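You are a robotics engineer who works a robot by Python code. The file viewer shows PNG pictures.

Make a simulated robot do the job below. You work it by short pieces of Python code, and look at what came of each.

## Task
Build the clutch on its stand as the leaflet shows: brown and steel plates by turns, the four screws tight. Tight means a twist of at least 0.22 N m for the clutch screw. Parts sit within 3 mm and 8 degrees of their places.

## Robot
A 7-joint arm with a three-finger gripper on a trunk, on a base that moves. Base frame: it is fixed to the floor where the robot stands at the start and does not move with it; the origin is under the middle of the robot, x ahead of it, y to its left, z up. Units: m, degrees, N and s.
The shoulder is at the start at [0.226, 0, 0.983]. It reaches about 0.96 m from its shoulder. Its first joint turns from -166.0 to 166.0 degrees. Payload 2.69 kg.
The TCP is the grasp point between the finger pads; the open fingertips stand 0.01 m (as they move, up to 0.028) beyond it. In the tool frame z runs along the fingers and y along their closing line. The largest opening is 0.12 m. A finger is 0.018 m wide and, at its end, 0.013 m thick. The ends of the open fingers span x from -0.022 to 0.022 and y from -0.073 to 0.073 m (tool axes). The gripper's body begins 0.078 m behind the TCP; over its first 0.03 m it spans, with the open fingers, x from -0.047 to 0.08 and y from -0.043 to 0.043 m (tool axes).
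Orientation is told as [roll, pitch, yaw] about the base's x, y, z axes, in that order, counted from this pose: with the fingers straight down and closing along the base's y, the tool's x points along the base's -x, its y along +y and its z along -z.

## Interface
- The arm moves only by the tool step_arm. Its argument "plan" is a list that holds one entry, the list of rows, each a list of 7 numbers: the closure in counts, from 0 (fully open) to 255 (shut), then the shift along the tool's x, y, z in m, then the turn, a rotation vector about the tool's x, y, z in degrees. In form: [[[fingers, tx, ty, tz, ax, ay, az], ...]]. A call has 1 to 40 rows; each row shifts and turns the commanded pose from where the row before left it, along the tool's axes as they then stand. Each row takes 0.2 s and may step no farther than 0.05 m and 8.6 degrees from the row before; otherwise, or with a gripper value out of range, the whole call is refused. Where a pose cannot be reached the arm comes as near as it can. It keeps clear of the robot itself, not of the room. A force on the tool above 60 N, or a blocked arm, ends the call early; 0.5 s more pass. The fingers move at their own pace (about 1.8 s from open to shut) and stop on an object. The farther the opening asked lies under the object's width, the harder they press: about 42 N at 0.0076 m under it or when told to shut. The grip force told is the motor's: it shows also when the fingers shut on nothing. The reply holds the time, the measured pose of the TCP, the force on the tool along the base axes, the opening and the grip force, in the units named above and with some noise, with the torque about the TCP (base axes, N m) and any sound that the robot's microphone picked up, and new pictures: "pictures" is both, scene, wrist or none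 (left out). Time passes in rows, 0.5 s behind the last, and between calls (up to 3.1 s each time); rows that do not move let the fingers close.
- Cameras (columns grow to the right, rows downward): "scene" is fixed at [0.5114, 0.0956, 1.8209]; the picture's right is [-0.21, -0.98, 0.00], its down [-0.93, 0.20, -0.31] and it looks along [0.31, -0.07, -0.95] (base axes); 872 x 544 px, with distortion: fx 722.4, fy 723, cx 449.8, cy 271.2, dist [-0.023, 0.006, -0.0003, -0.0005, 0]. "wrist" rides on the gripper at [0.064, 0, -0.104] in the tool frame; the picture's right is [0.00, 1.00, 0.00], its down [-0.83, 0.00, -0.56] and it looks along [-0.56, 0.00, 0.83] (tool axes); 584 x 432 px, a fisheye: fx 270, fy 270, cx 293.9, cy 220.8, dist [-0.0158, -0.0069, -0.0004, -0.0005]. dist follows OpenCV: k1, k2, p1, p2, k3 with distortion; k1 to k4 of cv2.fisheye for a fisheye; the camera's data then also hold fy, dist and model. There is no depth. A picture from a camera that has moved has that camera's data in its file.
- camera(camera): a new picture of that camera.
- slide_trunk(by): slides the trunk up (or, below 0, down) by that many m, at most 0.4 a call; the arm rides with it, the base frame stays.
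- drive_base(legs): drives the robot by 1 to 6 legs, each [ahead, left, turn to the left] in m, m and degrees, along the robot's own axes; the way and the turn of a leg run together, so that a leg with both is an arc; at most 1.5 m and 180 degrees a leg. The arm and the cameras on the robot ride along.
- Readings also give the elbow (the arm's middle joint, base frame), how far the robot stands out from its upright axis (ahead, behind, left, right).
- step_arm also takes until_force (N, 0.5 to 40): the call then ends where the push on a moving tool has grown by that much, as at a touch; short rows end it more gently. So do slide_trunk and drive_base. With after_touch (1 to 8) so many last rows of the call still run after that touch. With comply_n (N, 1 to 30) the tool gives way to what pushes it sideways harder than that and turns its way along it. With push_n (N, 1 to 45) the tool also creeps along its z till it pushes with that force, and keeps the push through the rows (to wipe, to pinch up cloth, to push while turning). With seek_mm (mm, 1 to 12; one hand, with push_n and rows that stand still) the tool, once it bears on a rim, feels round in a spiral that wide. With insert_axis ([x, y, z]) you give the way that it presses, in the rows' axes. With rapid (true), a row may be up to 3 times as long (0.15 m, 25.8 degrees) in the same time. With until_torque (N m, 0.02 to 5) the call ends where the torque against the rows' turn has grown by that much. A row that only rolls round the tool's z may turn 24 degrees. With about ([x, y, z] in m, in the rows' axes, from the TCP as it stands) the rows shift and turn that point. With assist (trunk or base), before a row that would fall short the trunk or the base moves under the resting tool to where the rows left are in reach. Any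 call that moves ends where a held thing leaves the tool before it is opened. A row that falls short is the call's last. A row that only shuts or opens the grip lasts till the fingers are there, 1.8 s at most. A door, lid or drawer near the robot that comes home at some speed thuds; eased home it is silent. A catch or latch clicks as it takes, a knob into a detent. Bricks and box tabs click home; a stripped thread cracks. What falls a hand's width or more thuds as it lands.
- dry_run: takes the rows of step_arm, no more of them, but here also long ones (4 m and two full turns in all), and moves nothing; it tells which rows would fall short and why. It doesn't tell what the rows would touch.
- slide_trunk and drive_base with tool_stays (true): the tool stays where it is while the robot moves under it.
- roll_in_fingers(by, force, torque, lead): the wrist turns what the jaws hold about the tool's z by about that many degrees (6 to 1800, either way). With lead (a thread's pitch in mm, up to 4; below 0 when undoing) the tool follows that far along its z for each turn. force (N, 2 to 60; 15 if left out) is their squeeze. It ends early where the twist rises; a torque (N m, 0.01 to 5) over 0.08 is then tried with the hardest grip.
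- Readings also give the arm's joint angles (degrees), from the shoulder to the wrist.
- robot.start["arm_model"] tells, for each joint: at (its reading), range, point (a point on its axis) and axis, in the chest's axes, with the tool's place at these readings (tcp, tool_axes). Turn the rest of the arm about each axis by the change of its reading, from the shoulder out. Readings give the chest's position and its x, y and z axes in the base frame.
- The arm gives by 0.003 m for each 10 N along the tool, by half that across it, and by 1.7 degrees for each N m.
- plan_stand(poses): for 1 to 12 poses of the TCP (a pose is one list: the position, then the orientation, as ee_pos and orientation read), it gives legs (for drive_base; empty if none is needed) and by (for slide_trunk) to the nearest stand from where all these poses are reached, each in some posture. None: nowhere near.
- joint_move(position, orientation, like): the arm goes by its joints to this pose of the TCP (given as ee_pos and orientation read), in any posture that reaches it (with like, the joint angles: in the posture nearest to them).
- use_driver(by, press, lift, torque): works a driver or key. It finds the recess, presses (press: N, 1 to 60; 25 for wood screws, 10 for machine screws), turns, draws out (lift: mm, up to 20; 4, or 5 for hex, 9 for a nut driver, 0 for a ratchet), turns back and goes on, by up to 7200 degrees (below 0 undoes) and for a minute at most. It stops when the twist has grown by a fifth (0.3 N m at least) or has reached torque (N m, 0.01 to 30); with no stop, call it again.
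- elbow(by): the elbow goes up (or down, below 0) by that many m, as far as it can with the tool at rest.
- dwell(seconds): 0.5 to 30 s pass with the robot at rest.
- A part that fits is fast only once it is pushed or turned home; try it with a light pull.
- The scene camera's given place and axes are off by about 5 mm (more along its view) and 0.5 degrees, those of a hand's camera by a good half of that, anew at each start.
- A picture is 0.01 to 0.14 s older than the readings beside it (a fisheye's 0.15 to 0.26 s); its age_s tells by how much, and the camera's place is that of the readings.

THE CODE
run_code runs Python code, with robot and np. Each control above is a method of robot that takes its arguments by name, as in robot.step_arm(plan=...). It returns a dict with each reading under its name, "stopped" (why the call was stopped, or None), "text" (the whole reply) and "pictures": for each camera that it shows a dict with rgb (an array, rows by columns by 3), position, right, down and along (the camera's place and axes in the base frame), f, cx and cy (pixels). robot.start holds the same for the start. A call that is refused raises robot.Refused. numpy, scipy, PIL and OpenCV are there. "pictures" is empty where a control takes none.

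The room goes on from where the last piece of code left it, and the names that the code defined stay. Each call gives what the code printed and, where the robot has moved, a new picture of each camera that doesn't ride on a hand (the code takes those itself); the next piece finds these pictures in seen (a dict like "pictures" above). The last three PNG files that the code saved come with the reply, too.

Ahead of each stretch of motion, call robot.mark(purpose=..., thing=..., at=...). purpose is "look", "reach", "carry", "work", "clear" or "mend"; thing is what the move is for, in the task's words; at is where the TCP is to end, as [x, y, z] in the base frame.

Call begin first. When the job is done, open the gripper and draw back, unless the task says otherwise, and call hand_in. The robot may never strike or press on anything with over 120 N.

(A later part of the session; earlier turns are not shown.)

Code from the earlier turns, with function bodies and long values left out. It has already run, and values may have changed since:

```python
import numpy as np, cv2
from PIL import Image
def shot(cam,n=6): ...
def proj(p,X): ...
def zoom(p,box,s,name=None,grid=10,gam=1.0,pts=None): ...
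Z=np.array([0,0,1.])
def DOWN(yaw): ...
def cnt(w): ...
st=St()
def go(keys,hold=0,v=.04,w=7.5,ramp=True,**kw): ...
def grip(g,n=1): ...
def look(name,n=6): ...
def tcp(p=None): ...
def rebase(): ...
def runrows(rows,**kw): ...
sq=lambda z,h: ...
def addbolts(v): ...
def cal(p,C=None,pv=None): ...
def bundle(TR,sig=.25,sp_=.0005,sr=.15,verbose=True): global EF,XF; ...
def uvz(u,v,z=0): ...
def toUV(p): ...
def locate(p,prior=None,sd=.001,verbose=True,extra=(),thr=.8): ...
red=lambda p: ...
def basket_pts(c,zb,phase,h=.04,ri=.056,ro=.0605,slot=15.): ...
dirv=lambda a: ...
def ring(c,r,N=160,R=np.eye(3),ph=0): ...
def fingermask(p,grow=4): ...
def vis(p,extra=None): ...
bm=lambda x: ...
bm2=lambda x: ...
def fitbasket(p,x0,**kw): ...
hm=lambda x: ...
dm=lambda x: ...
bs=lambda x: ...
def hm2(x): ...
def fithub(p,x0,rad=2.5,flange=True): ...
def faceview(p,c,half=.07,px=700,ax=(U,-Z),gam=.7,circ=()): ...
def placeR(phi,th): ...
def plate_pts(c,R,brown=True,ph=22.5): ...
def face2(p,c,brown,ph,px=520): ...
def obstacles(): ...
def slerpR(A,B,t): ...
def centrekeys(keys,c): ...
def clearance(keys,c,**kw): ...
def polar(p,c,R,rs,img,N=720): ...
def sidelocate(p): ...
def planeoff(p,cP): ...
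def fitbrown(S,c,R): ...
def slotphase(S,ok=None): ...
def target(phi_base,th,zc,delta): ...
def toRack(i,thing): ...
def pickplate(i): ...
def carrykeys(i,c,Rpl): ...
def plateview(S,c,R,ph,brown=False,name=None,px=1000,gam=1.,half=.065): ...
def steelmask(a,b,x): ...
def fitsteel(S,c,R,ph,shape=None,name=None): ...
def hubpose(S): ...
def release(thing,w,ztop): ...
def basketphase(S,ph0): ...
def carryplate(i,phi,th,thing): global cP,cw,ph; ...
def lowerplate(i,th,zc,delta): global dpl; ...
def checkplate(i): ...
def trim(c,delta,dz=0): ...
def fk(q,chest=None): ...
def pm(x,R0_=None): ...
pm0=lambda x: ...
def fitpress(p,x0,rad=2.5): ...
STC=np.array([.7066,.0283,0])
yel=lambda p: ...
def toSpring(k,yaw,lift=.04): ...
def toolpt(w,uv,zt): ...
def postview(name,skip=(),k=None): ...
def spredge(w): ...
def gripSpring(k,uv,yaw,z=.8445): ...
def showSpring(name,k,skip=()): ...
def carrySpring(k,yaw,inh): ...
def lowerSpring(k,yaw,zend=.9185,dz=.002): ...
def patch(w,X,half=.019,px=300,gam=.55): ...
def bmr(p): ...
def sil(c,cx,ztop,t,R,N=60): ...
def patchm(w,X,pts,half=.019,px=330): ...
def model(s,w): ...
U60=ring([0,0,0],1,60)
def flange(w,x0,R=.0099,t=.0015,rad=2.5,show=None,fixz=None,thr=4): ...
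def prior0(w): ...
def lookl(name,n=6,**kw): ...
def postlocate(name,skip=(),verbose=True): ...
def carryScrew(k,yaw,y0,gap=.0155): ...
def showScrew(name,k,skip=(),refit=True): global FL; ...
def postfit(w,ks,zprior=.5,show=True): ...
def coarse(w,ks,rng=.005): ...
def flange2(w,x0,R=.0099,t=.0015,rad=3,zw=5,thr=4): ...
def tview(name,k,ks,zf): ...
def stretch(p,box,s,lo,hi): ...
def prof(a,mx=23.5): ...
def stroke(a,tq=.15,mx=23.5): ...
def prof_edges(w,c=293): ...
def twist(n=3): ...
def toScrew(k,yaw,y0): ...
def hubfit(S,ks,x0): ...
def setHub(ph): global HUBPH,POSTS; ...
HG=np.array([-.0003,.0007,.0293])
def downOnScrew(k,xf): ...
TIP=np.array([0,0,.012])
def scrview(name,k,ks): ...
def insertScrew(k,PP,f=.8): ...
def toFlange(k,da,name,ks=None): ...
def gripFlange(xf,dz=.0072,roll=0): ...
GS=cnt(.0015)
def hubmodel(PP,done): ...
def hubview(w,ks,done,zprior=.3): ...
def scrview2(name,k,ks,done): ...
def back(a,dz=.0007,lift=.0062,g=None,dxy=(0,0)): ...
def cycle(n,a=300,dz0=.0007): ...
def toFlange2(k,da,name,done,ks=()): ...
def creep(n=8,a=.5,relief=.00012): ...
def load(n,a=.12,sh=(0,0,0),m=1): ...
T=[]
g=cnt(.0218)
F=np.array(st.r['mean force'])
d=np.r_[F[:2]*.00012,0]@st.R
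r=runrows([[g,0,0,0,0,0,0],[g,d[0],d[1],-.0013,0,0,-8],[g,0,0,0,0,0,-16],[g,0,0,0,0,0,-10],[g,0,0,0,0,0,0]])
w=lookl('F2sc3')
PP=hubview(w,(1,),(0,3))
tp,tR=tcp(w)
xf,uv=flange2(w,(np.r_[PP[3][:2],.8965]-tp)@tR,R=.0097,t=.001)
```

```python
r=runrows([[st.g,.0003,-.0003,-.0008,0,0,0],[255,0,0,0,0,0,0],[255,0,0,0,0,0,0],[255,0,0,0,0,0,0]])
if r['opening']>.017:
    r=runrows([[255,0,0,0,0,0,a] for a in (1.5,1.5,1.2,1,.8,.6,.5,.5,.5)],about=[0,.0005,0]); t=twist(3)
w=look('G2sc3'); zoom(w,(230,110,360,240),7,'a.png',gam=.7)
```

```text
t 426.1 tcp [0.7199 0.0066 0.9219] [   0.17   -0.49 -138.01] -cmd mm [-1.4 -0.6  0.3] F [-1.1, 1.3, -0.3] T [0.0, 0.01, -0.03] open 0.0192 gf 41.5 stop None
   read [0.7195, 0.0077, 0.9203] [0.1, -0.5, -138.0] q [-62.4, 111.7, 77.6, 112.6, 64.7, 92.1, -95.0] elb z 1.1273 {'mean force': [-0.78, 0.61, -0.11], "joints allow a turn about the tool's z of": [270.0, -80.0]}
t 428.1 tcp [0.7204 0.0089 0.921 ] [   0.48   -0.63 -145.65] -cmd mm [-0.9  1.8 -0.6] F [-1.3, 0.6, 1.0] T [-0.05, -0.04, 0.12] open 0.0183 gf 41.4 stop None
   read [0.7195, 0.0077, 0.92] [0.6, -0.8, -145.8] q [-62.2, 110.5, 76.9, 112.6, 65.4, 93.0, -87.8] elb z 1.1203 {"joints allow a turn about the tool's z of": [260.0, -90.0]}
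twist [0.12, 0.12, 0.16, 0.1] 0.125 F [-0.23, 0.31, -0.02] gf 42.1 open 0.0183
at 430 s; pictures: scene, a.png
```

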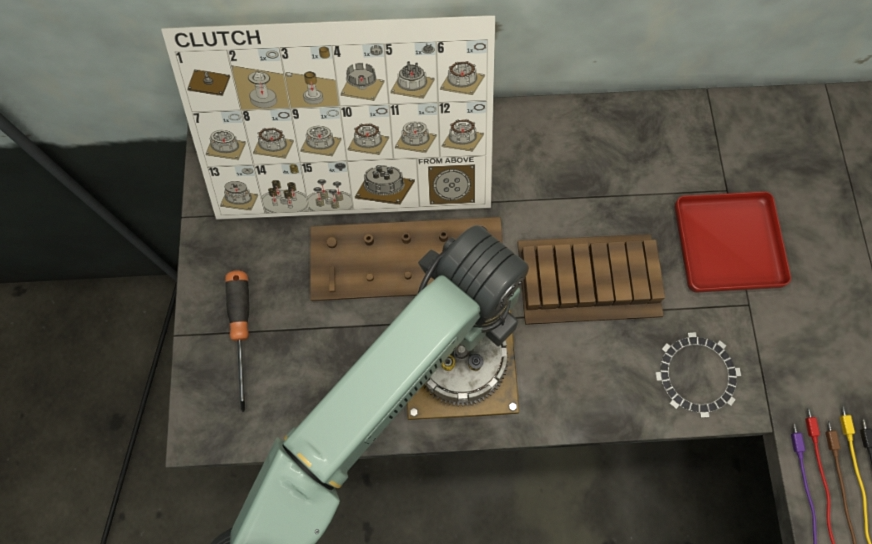

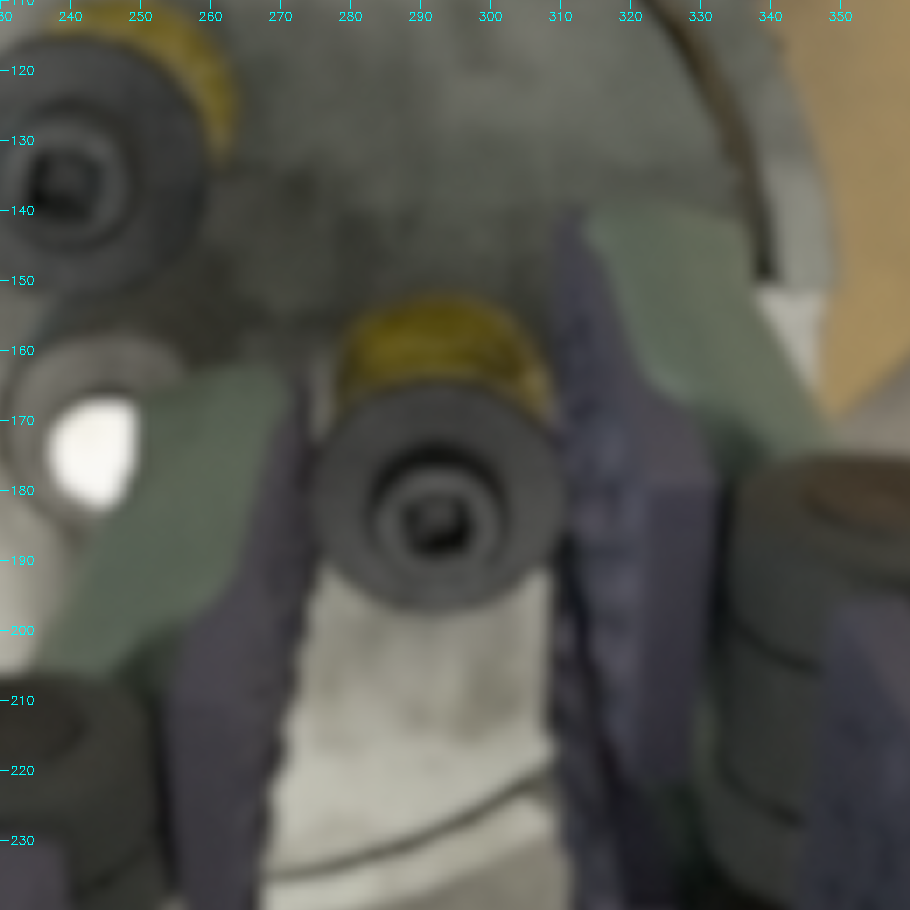

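```python
r=runrows([[255,0,0,0,0,0,.6]]*10,until_torque=.135); print(r['stopped']); t=twist(2)
```

```text
t 433.9 tcp [0.7209 0.0079 0.9211] [   0.12   -0.91 -151.93] -cmd mm [-0.4  0.8 -0.5] F [-3.7, -0.1, 0.5] T [-0.02, 0.05, 0.29] open 0.0188 gf 41.9 stop None
   read [0.7209, 0.007, 0.9205] [0.1, -0.9, -152.1] q [-61.7, 109.7, 76.6, 112.3, 65.8, 94.1, -81.8] elb z 1.1144 {"joints allow a turn about the tool's z of": [260.0, -90.0]}
None
twist [0.29, 0.26, 0.25] 0.267 F [-3.76, -0.9, 0.31] gf 41.4 open 0.0188
at 435 s; pictures: scene
```

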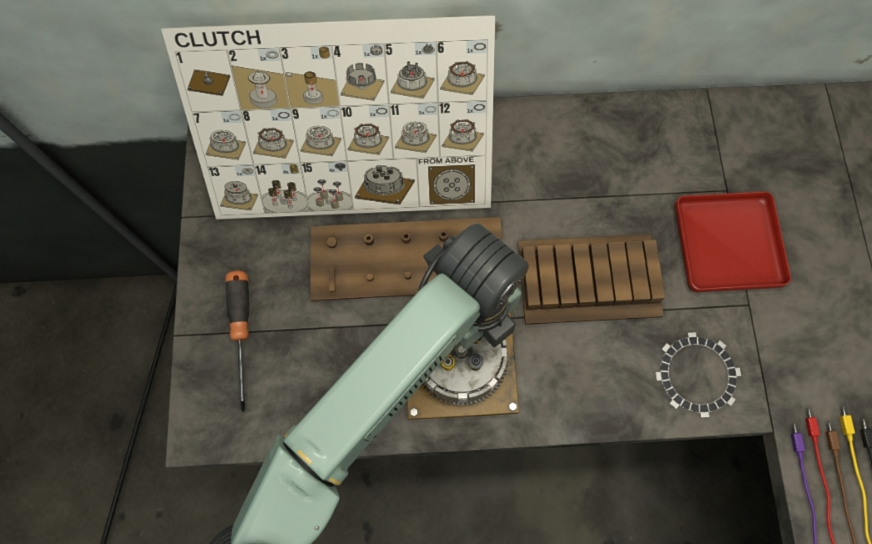

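```python
t=twist(5)
w=look('G3sc3'); zoom(w,(205,85,375,245),6,'a.png',gam=.7)
```

```text
twist [0.25, 0.23, 0.26, 0.22, 0.27, 0.24] 0.245 F [-3.66, -0.71, -0.15] gf 41.8 open 0.0188
at 437 s; pictures: scene, a.png
```

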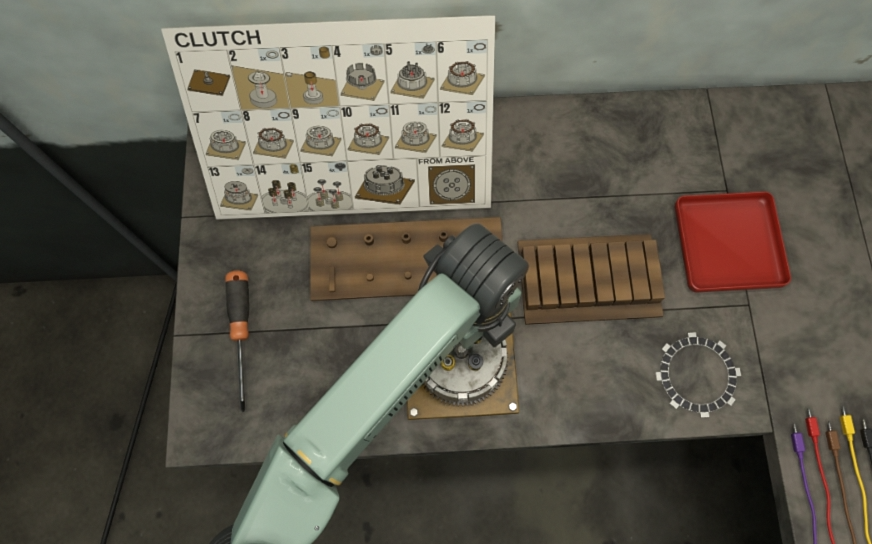

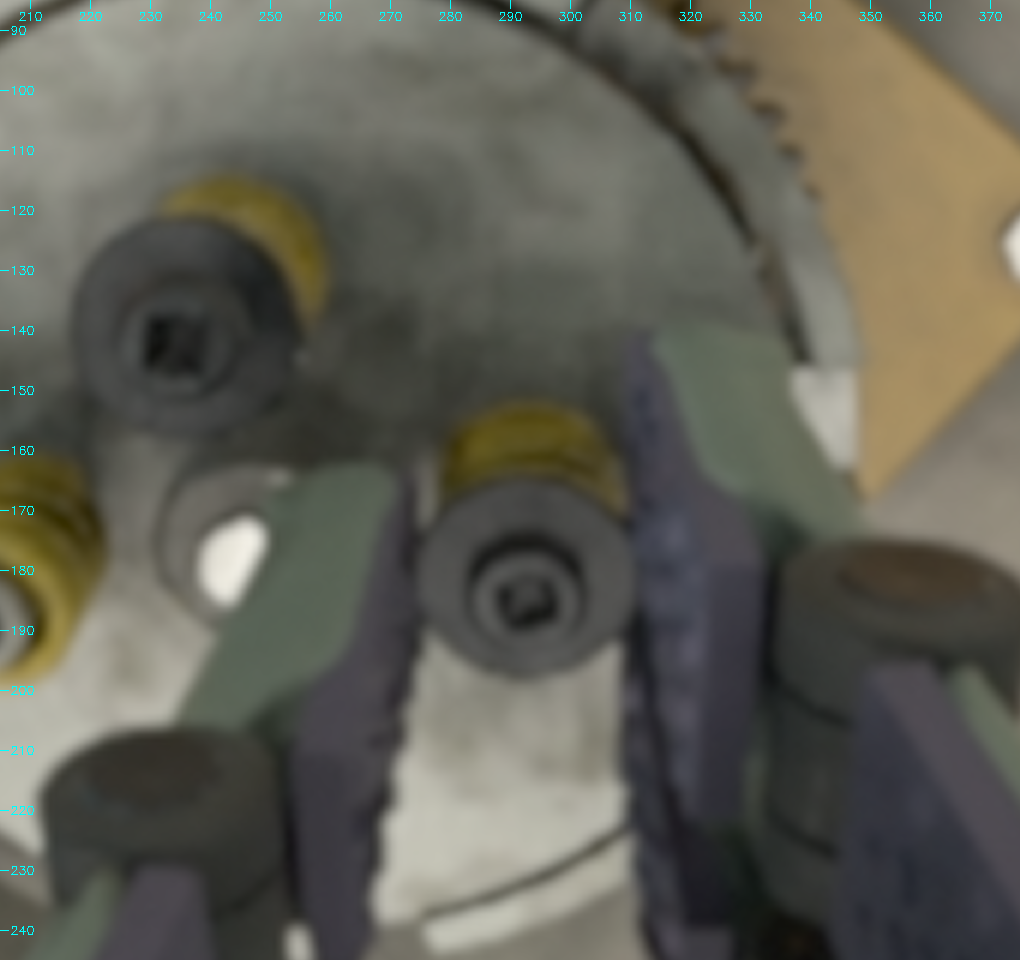

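```python
r=runrows([[255,-.0004*(i<3),0,0,0,0,.65] for i in range(8)],about=[0,.0005,0]); t=twist(4)
w=look('G4sc3'); zoom(w,(230,110,360,240),7,'a.png',gam=.7)
```

```text
t 439.7 tcp [0.7209 0.0066 0.9213] [   0.53   -0.6  -157.11] -cmd mm [ 0.7 -0.  -0.4] F [2.3, -0.2, -2.2] T [-0.07, -0.06, 0.21] open 0.0186 gf 41.7 stop None
   read [0.7207, 0.0068, 0.9204] [0.6, -0.7, -157.3] q [-61.8, 108.9, 76.0, 112.6, 66.4, 94.5, -76.9] elb z 1.1131 {"joints allow a turn about the tool's z of": [250.0, -100.0]}
twist [0.21, 0.21, 0.24, 0.18, 0.23] 0.214 F [2.12, -0.84, -2.34] gf 42.0 open 0.0186
at 442 s; pictures: scene, a.png
```

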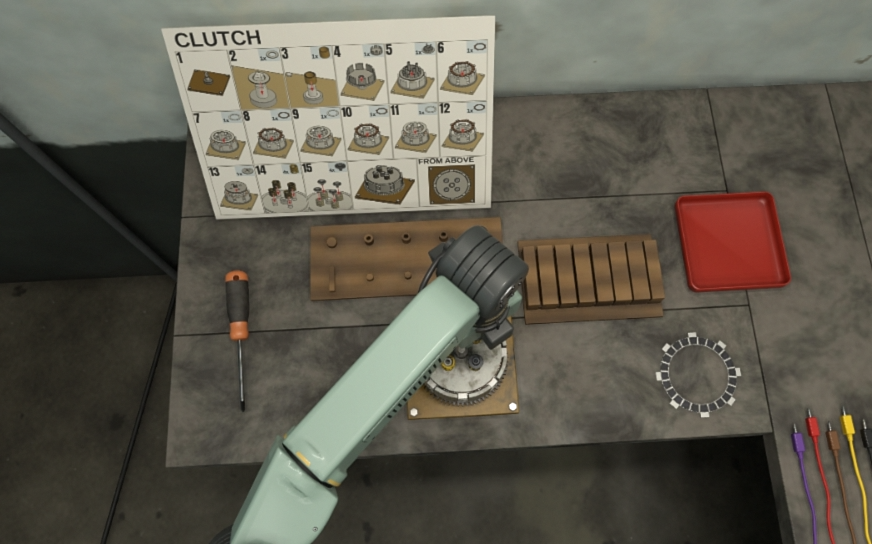

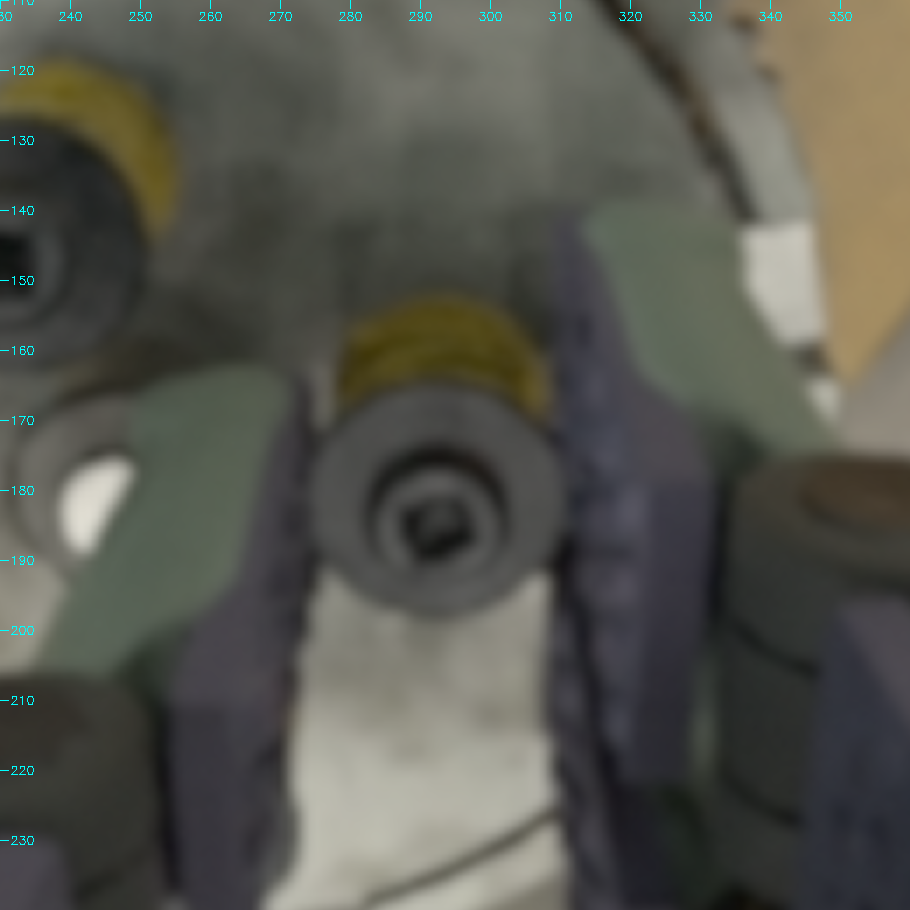

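```python
r=runrows([[255,.0005*(i<5),0,.0001*(i<5),0,0,.65] for i in range(8)],about=[0,.0005,0]); t=twist(4)
w=look('G5sc3'); zoom(w,(230,110,360,240),7,'a.png',gam=.7)
```

```text
t 443.5 tcp [0.7211 0.0075 0.9204] [   0.53   -0.68 -162.21] -cmd mm [-1.4 -0.1 -0.8] F [-3.5, -1.8, -0.7] T [-0.04, 0.07, 0.19] open 0.0186 gf 42.0 stop None
   read [0.7212, 0.0072, 0.9203] [0.6, -0.8, -162.2] q [-61.6, 108.3, 75.8, 112.4, 66.7, 95.2, -72.0] elb z 1.1095 {"joints allow a turn about the tool's z of": [250.0, -100.0]}
twist [0.19, 0.2, 0.21, 0.2, 0.23] 0.206 F [-3.58, -2.0, 0.0] gf 41.8 open 0.0186
at 446 s; pictures: scene, a.png
```

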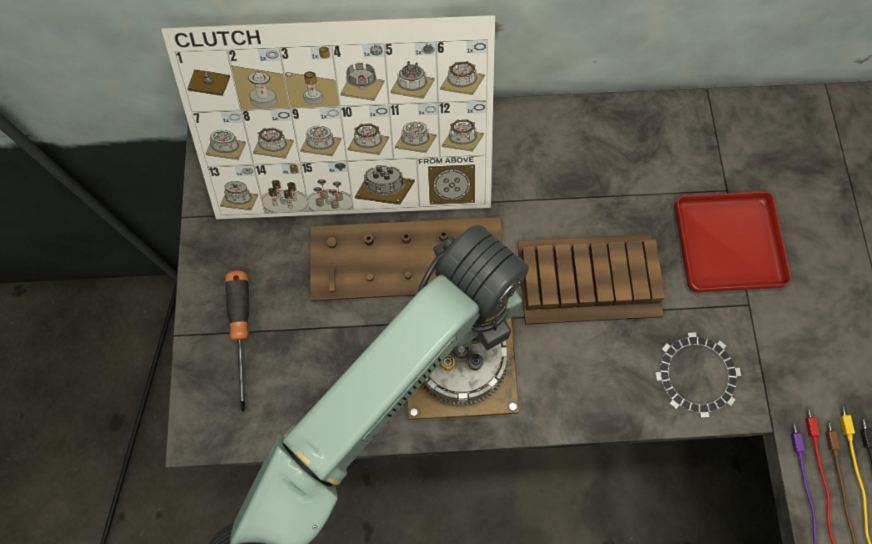

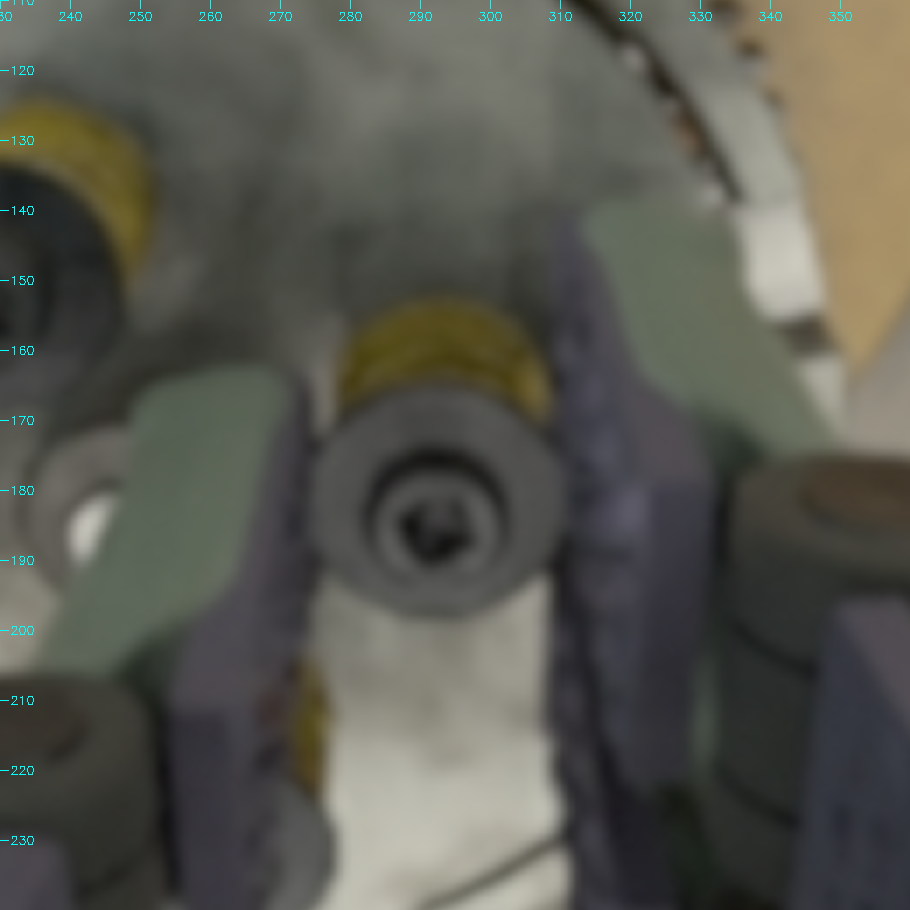

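```python
rebase(); st.p=np.r_[.7212,.0072,.9208]
robot.mark(purpose='clear',thing='clutch screw',at=[.7212,.0072,.946])
r=grip(cnt(.022),1)
w,xf=toScrew('sc4',260,197.8)
S=shot('scene',10); x=hubfit(S,(1,),[*STC[:2],33.]); Image.fromarray(patch(w,np.r_[STC[:2],.888],half=.05,px=800,gam=.7)).save('b.png')
```

```text
t 447.3 tcp [0.7205 0.0074 0.9205] [   0.5    -0.5  -162.77] -cmd mm [-0.7  0.2 -0.3] F [1.0, -0.1, -0.2] T [-0.02, -0.02, 0.03] open 0.022 gf 0.2 stop None
   read [0.7213, 0.0073, 0.9193] [0.6, -0.5, -162.9] q [-61.6, 108.2, 75.8, 112.6, 67.0, 95.1, -71.6] elb z 1.1076 {'mean force': [-0.38, -0.12, -0.24], "joints allow a turn about the tool's z of": [250.0, -100.0]}
t 450.2 tcp [ 0.888  -0.0424  0.8591] [   0.08    0.06 -100.49] -cmd mm [-0.   0.4  0.1] F [0.0, 0.2, 0.2] T [-0.01, -0.02, 0.01] open 0.016 gf 0.0 stop None
   read [0.8876, -0.0427, 0.8593] [0.0, 0.1, -100.6] q [-35.5, 108.1, 96.0, 78.3, 71.1, 88.0, -121.0] elb z 1.0945 {"joints allow a turn about the tool's z of": [290.0, -60.0]}
  locate n 4 inl 0 med 1.99 shift mm [-0.1 -0.1 -0.1] [ 0.   -0.03 -0.01] sd [0.62 0.49 0.68]
  vis tcp [ 0.8879 -0.0425  0.859 ] [   0.11    0.07 -100.5 ]
flange tool mm [ 1.08 -0.62 38.3 ] n 27 med 0.33
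fit [ 0.7043  0.0267 27.2494] med px 0.09 n [18]
at 450 s; pictures: scene, a.png, b.png
```

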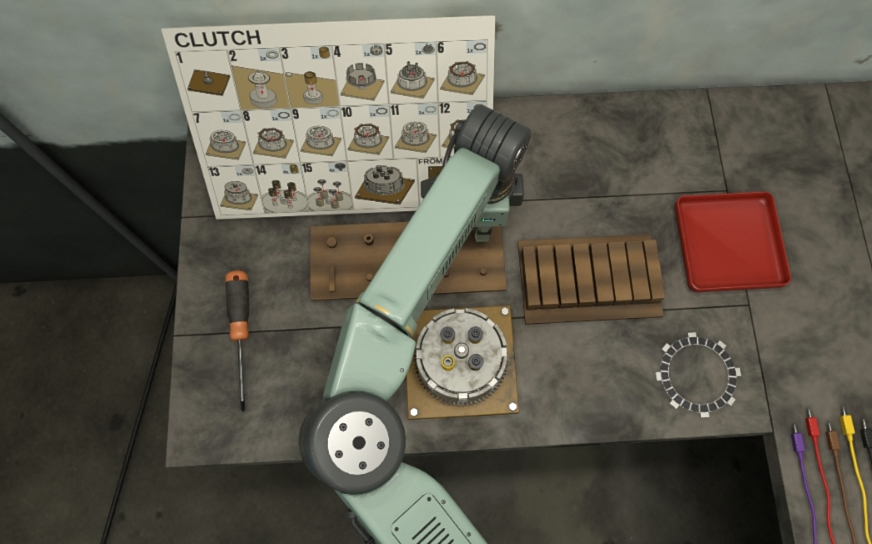

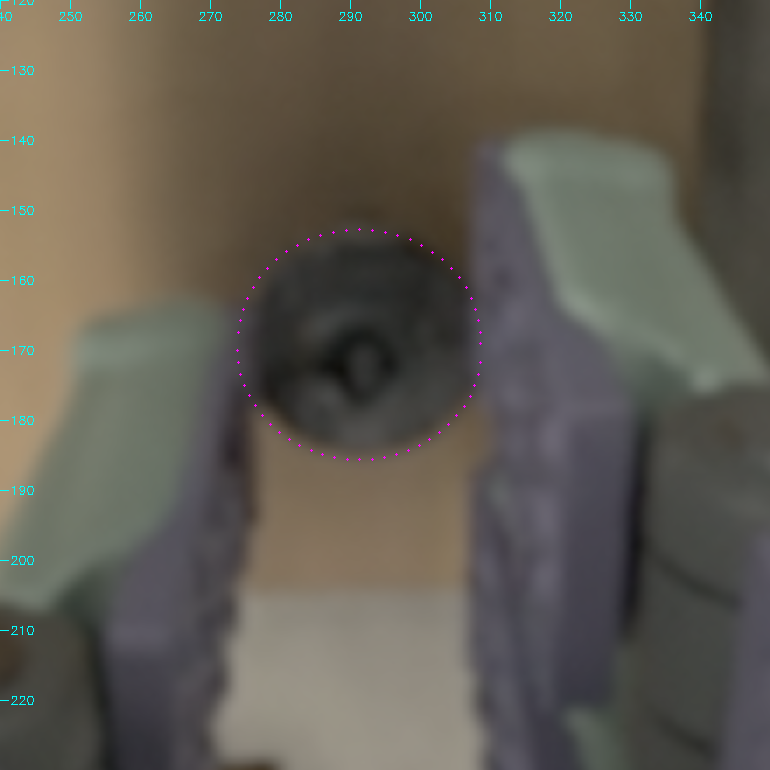

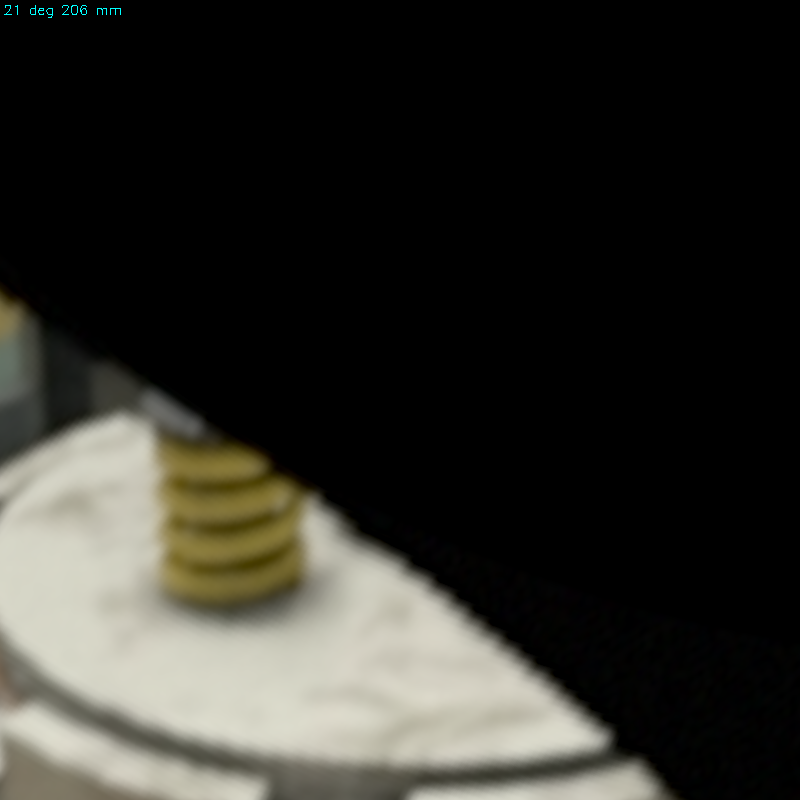

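```python
setHub(33.6)
w,xf=downOnScrew('sc4',xf); print(prof_edges(w))
```

```text
t 451.5 tcp [ 0.8868 -0.0393  0.8495] [  -0.03    0.02 -100.49] -cmd mm [-0.1  1.6  0.6] F [-0.5, 0.7, 2.0] T [-0.01, -0.02, -0.02] open 0.016 gf 0.0 stop None
   read [0.8871, -0.0398, 0.8504] [0.1, 0.1, -100.6] q [-35.9, 107.5, 96.5, 79.1, 71.6, 87.2, -121.1] elb z 1.0903 {"joints allow a turn about the tool's z of": [290.0, -60.0]}
  locate n 3 inl 3 med 0.13 shift mm [ 1.6 -1.6  0.7] [-0.05 -0.    0.04] sd [0.59 0.4  0.63]
  vis tcp [ 0.8884 -0.041   0.8502] [  -0.02   -0.03 -100.46]
flange tool mm [-1.47  0.79 29.52] n 25 med 0.19
[150.45 164.97 196.98 201.73  14.53   4.75]
at 452 s; pictures: scene, a.png
```

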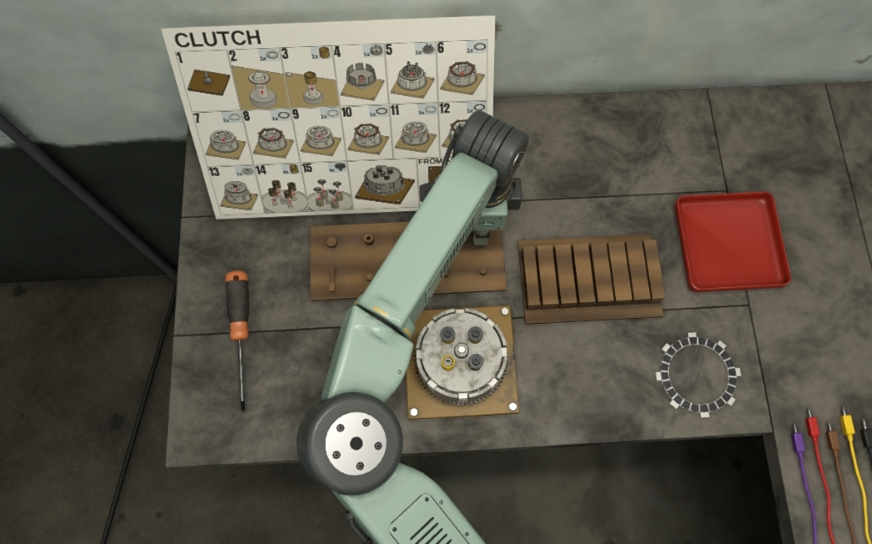

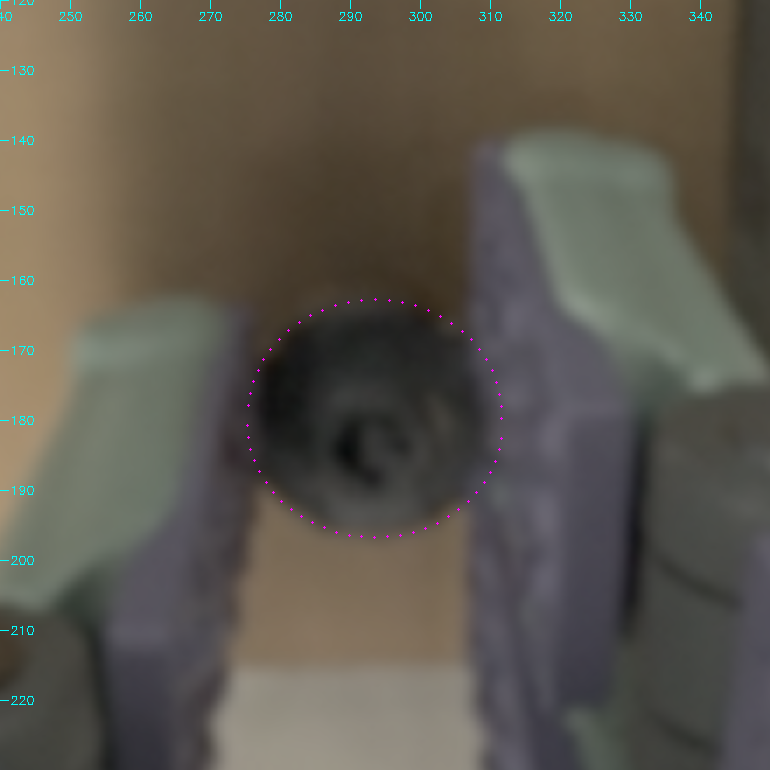

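```python
r=runrows([[st.g,-.0015,0,-.0005,0,0,0],[st.g,0,0,0,0,0,0],[GS,0,0,.0012,0,0,0],[GS,0,0,0,0,0,0],[GS,0,0,0,0,0,0]])
w=lookl('Gsc4'); tp,tR=tcp(w); zoom(w,(250,130,340,220),10,'a.png',gam=.55,pts=proj(cal(w),(HG+U60*.0099+np.outer(U60[:,0]>0,Z)*.0015)@tR.T+tp)); print(prof_edges(w))
```

```text
t 452.6 tcp [ 0.8861 -0.0435  0.8495] [ -0.08   0.02 -99.95] -cmd mm [-2. -1. -0.] F [-0.6, 0.5, 3.6] T [-0.01, 0.06, -0.01] open 0.008 gf 29.9 stop None
   read [0.8866, -0.044, 0.8497] [0.0, 0.1, -100.1] q [-35.6, 107.5, 96.6, 79.0, 71.6, 87.2, -121.8] elb z 1.0935 {'mean force': [-1.46, 1.02, 3.4], "joints allow a turn about the tool's z of": [290.0, -60.0]}
  locate n 3 inl 3 med 0.13 shift mm [ 1.7  0.1 -0.5] [-0.01 -0.02  0.  ] sd [0.58 0.38 0.62]
  vis tcp [ 0.8878 -0.0434  0.849 ] [ -0.06   0.02 -99.95]
[151.18 162.05 194.7  204.62  10.87   9.92]
at 453 s; pictures: scene, a.png
```

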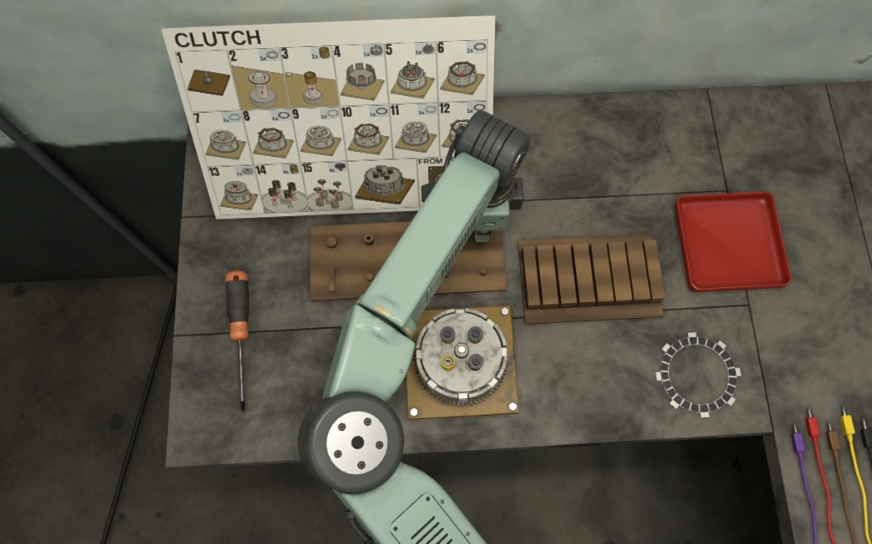

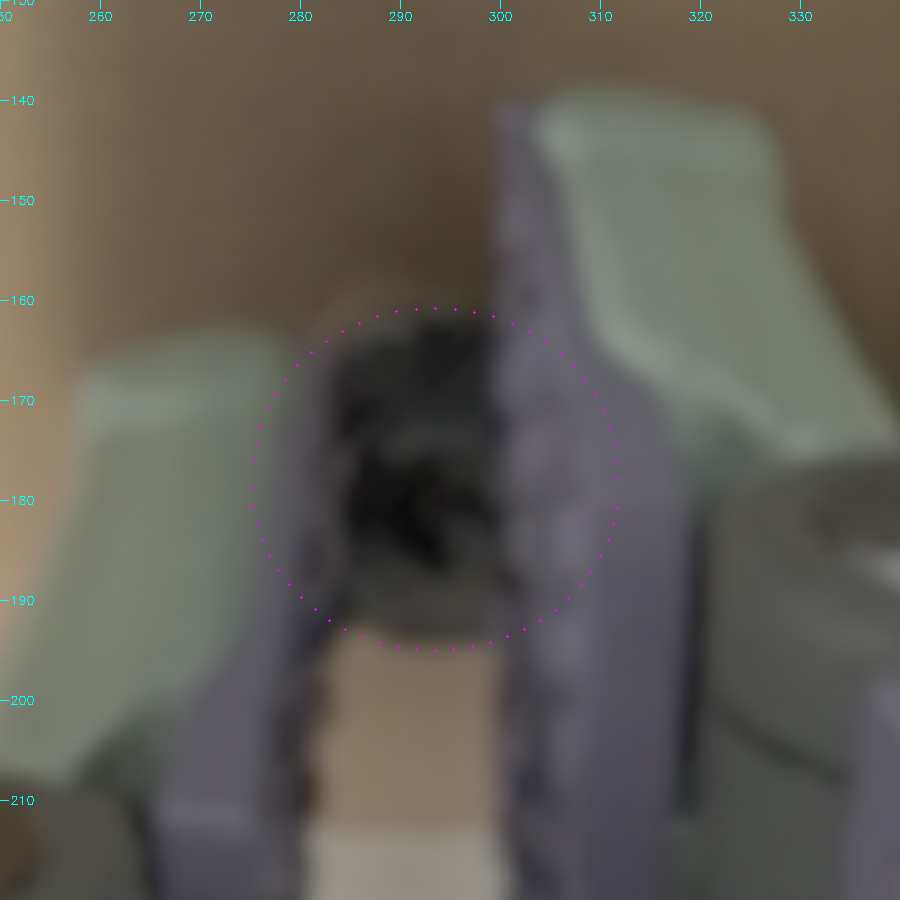

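```python
FL=np.array([-.0003,.001,.0293])
r=carryScrew(1,260,260,gap=.015)
w,PP=scrview2('Hsc4',1,(),(0,2,3)); print(prof_edges(w))
tp,tR=tcp(w); zoom(w,(190,60,410,270),4.5,'a.png',gam=.7,pts=proj(cal(w),np.vstack([hubmodel(PP,(0,2,3)),(FL+U60*.0099+np.outer(U60[:,0]>0,Z)*.0015)@tR.T+tp])))
```

```text
t 455.5 tcp [0.6916 0.0526 0.9421] [ -0.01  -0.01 -99.97] -cmd mm [0.3 2.2 1.8] F [0.4, -0.3, -0.1] T [0.04, -0.01, -0.01] open 0.0077 gf 42.0 stop None
   read [0.6911, 0.0537, 0.9408] [0.0, 0.0, -100.1] q [-71.5, 112.0, 73.2, 116.0, 62.9, 94.4, -128.8] elb z 1.1294 {"joints allow a turn about the tool's z of": [300.0, -40.0]}
  hubview shift mm [-0.76  0.13 -0.04] hub turn 0.08 dr [ 0.    0.   -0.06] med 0.09 [15, 4, 0] tcp [0.6919 0.0533 0.941 ]
  tip err mm [0.7  2.89 5.25] rpy [  0.01   0.04 -99.93]
[147.92 161.55 188.85 200.1   13.62  11.25]
at 456 s; pictures: scene, a.png
```

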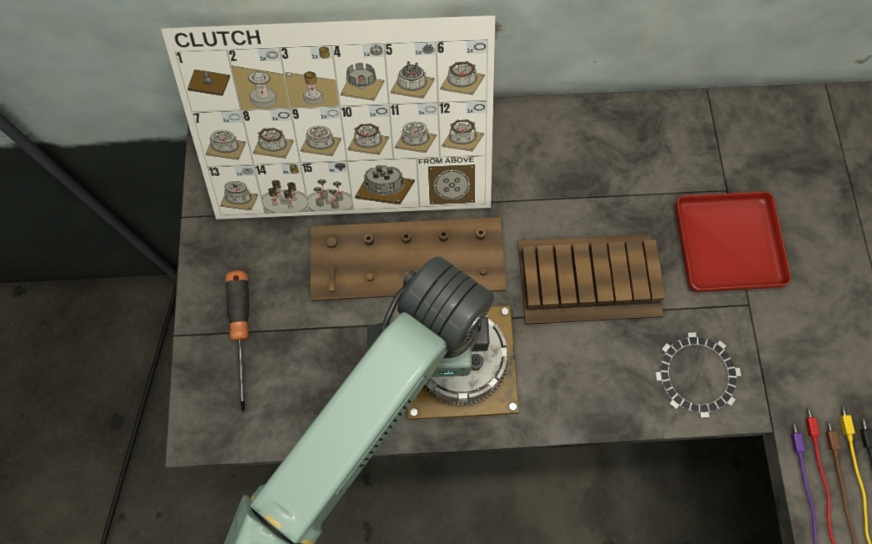

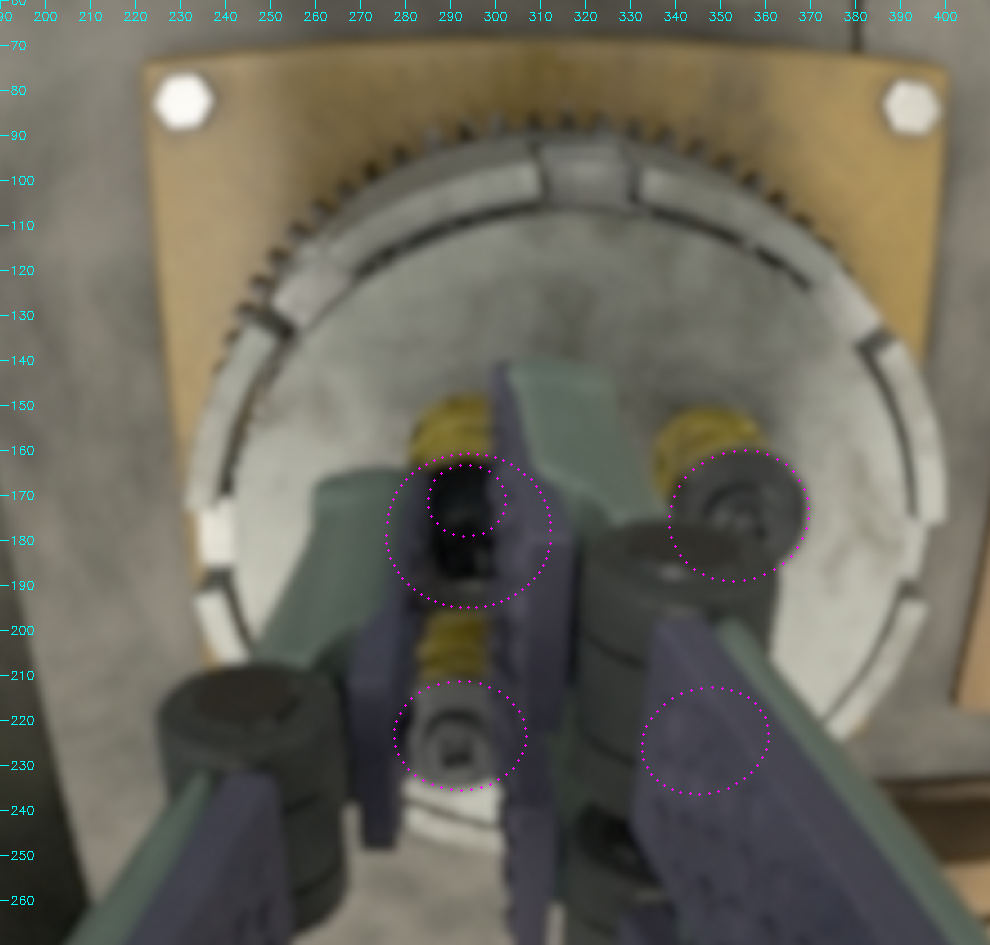

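```python
R=DOWN(260); r=go([(PP[1]+[0,0,.0025]-R@(FL+TIP),R,None,.003)],ramp=False,hold=1,until_force=4)
w,PP=scrview2('H2sc4',1,(),(0,2,3)); tp,tR=tcp(w)
zoom(w,(255,130,385,250),7.5,'a.png',gam=.6,pts=proj(cal(w),np.vstack([hubmodel(PP,(0,2,3)),ring(PP[2]+[0,0,.0058],.003,12),ring(PP[0]+[0,0,.0058],.003,12),(FL+U60*.0099+np.outer(U60[:,0]>0,Z)*.0015)@tR.T+tp])))
```

```text
t 456.3 tcp [0.6908 0.0515 0.9372] [   0.02    0.09 -100.5 ] -cmd mm [-0.5  1.1 -1.1] F [-0.2, 0.7, -0.7] T [0.02, 0.01, -0.01] open 0.0077 gf 41.6 stop None
   read [0.6906, 0.0509, 0.9377] [0.1, 0.0, -100.6] q [-71.3, 111.9, 73.4, 116.5, 63.1, 94.1, -128.8] elb z 1.1311 {"joints allow a turn about the tool's z of": [310.0, -40.0]}
  hubview shift mm [-0.62  0.14 -0.02] hub turn -0.12 dr [ 0.    0.   -0.13] med 0.11 [17, 3, 0] tcp [0.6913 0.0508 0.9383]
  tip err mm [-0.02  0.44  2.51] rpy [   0.03    0.12 -100.45]
at 456 s; pictures: scene, a.png
```

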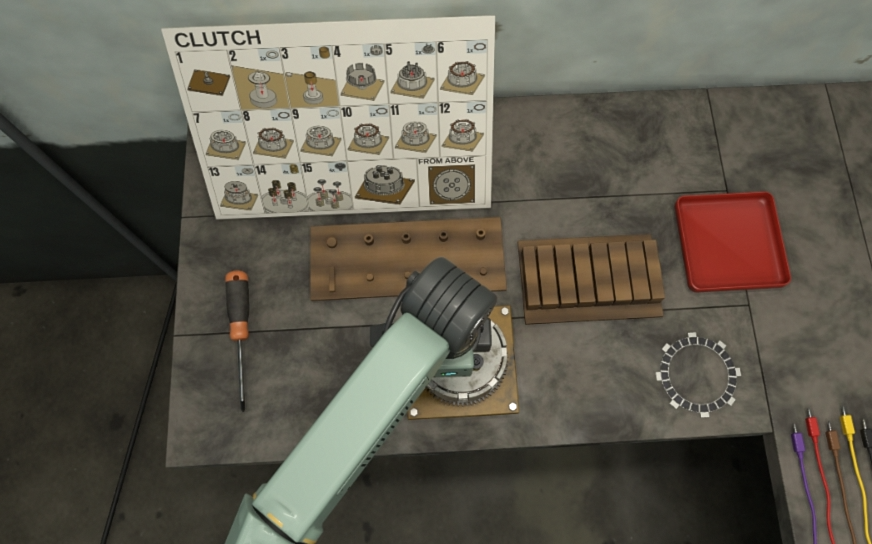

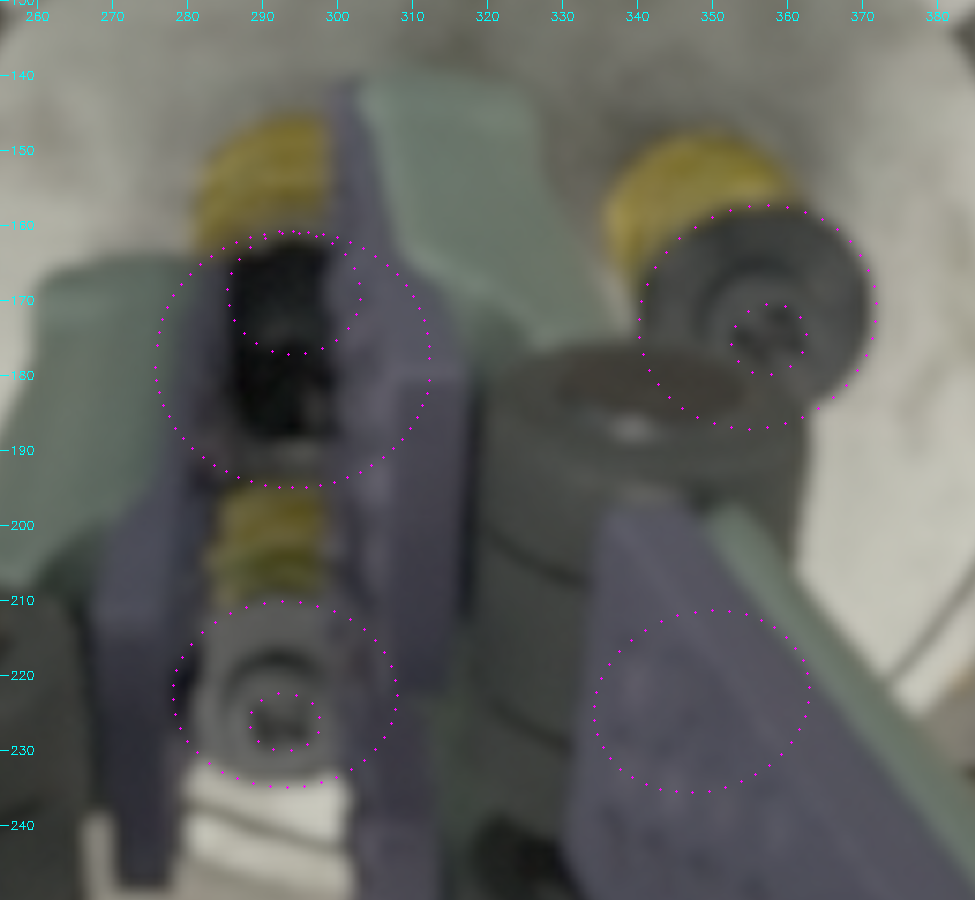

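```python
PP2=[q+np.array([-.0003,-.0003,0]) for q in PP]
r=insertScrew(1,PP2,f=.9); w,PP=scrview2('H3sc4',1,(),(0,2,3))
```

```text
t 457.9 tcp [0.6902 0.0497 0.9296] [   0.22    0.19 -100.48] -cmd mm [-0.9 -0.4  1.6] F [-1.2, 1.8, 5.2] T [-0.01, -0.04, 0.01] open 0.0077 gf 42.0 stop None
   read [0.6904, 0.0487, 0.9302] [0.1, 0.2, -100.5] q [-71.3, 111.5, 74.2, 117.3, 64.0, 93.2, -129.3] elb z 1.131 {"joints allow a turn about the tool's z of": [310.0, -40.0]}
  hubview shift mm [-0.69  0.87 -0.08] hub turn 0.72 dr [0.   0.   0.16] med 0.15 [18, 3, 0] tcp [0.6906 0.0501 0.9302]
  tip err mm [-0.27 -0.05 -5.62] rpy [   0.22    0.22 -100.41]
at 458 s; pictures: scene, a.png
```

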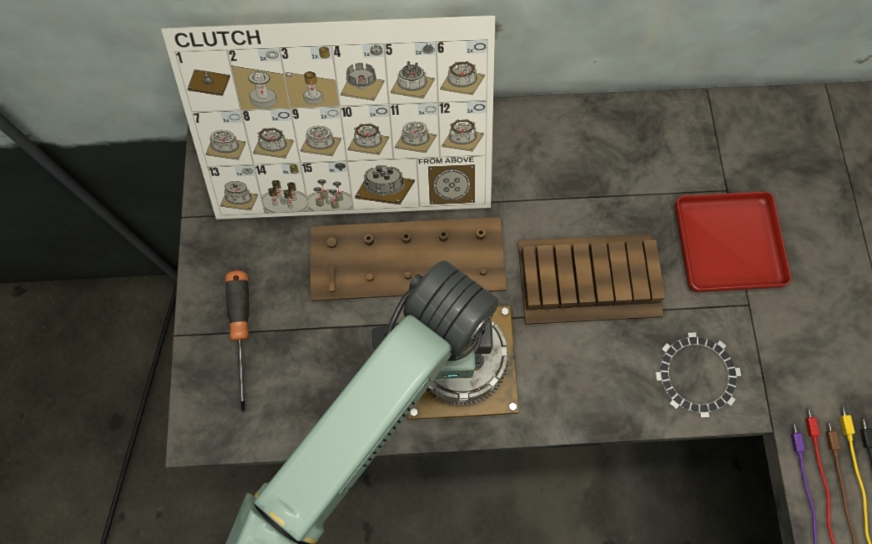

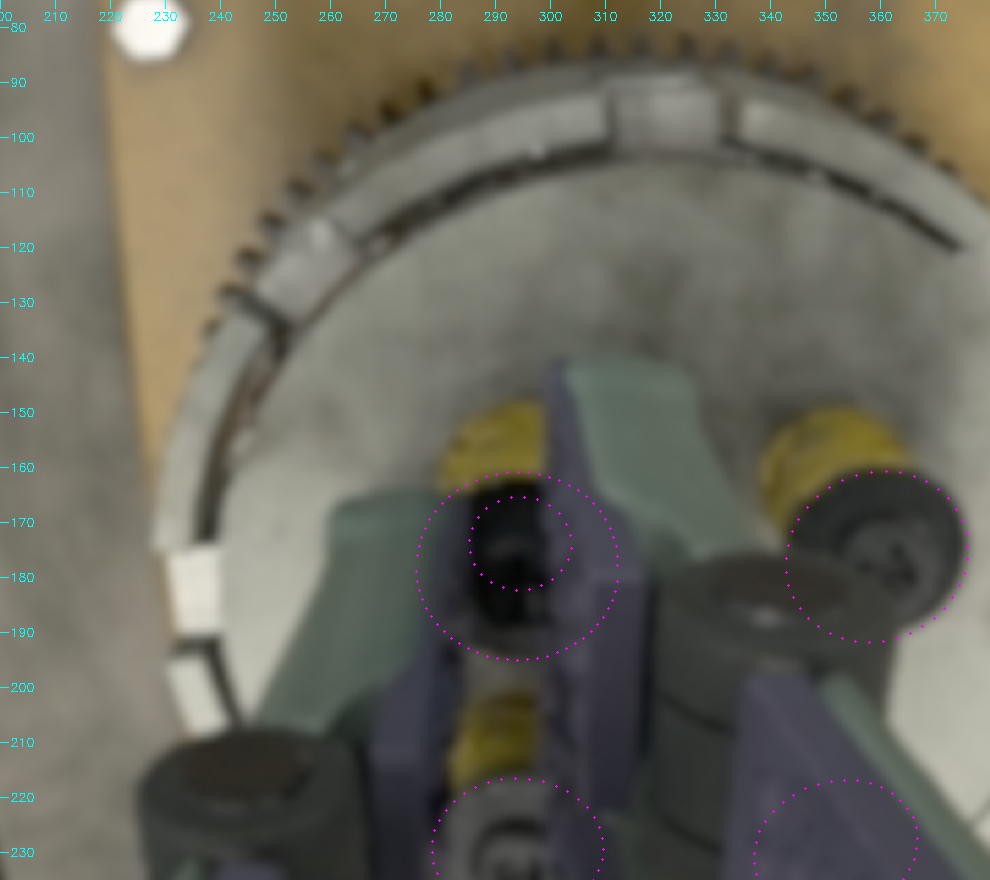

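```python
robot.mark(purpose='work',thing='clutch screw',at=[round(float(v),4) for v in(st.p-[0,0,.004])])
r=cycle(2); w,PP=scrview2('C2sc4',1,(),(0,2,3))
```

```text
t 461.0 tcp [0.6908 0.0481 0.9271] [ -0.08   0.14 -40.26] -cmd mm [ 0.3 -2.  -3.1] F [-0.9, 1.7, 3.1] T [0.19, -0.04, 0.01] open 0.0077 gf 42.5 stop None
   read [0.6917, 0.0493, 0.928] [0.0, 0.1, -40.3] q [-67.7, 102.0, 69.1, 117.2, 69.3, 102.7, 166.5] elb z 1.0749 {"joints allow a turn about the tool's z of": [10.0, -100.0]}
t 465.2 tcp [0.6902 0.0504 0.9288] [  -0.02    0.02 -100.14] -cmd mm [-0.2  0.1 -1. ] F [-2.7, 2.3, 2.5] T [0.05, 0.09, -0.02] open 0.0086 gf 28.2 stop None
   read [0.6897, 0.05, 0.928] [0.0, 0.0, -100.1] q [-70.4, 108.9, 73.0, 117.2, 65.4, 95.7, -130.6] elb z 1.1146 {'mean force': [-2.74, 1.64, 4.24], "joints allow a turn about the tool's z of": [310.0, -40.0]}
t 468.4 tcp [0.69   0.048  0.9267] [ -0.1    0.18 -40.61] -cmd mm [-0.4 -2.4 -3. ] F [-0.2, 2.3, 2.8] T [0.19, 0.01, 0.03] open 0.0072 gf 42.3 stop None
   read [0.6903, 0.0471, 0.9261] [0.0, 0.2, -40.6] q [-67.2, 100.6, 68.3, 117.1, 70.0, 104.0, 166.2] elb z 1.0645 {"joints allow a turn about the tool's z of": [10.0, -120.0]}
t 472.7 tcp [0.6904 0.0506 0.9276] [   0.14    0.12 -100.27] -cmd mm [ 0.2 -0.  -1.5] F [-1.2, 2.2, 3.8] T [0.04, -0.03, 0.02] open 0.0076 gf 30.5 stop None
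   read [0.6906, 0.0492, 0.9279] [0.2, 0.1, -100.4] q [-71.1, 110.3, 73.8, 117.5, 64.7, 94.1, -129.9] elb z 1.1207 {'mean force': [-0.46, 1.2, 3.54], "joints allow a turn about the tool's z of": [310.0, -40.0]}
  hubview shift mm [-0.21  0.37 -0.09] hub turn 0.57 dr [0.   0.   0.17] med 0.1 [17, 3, 0] tcp [0.6909 0.0502 0.9286]
  tip err mm [-0.06 -0.   -7.21] rpy [   0.14    0.11 -100.25]
at 473 s; pictures: scene, a.png
```

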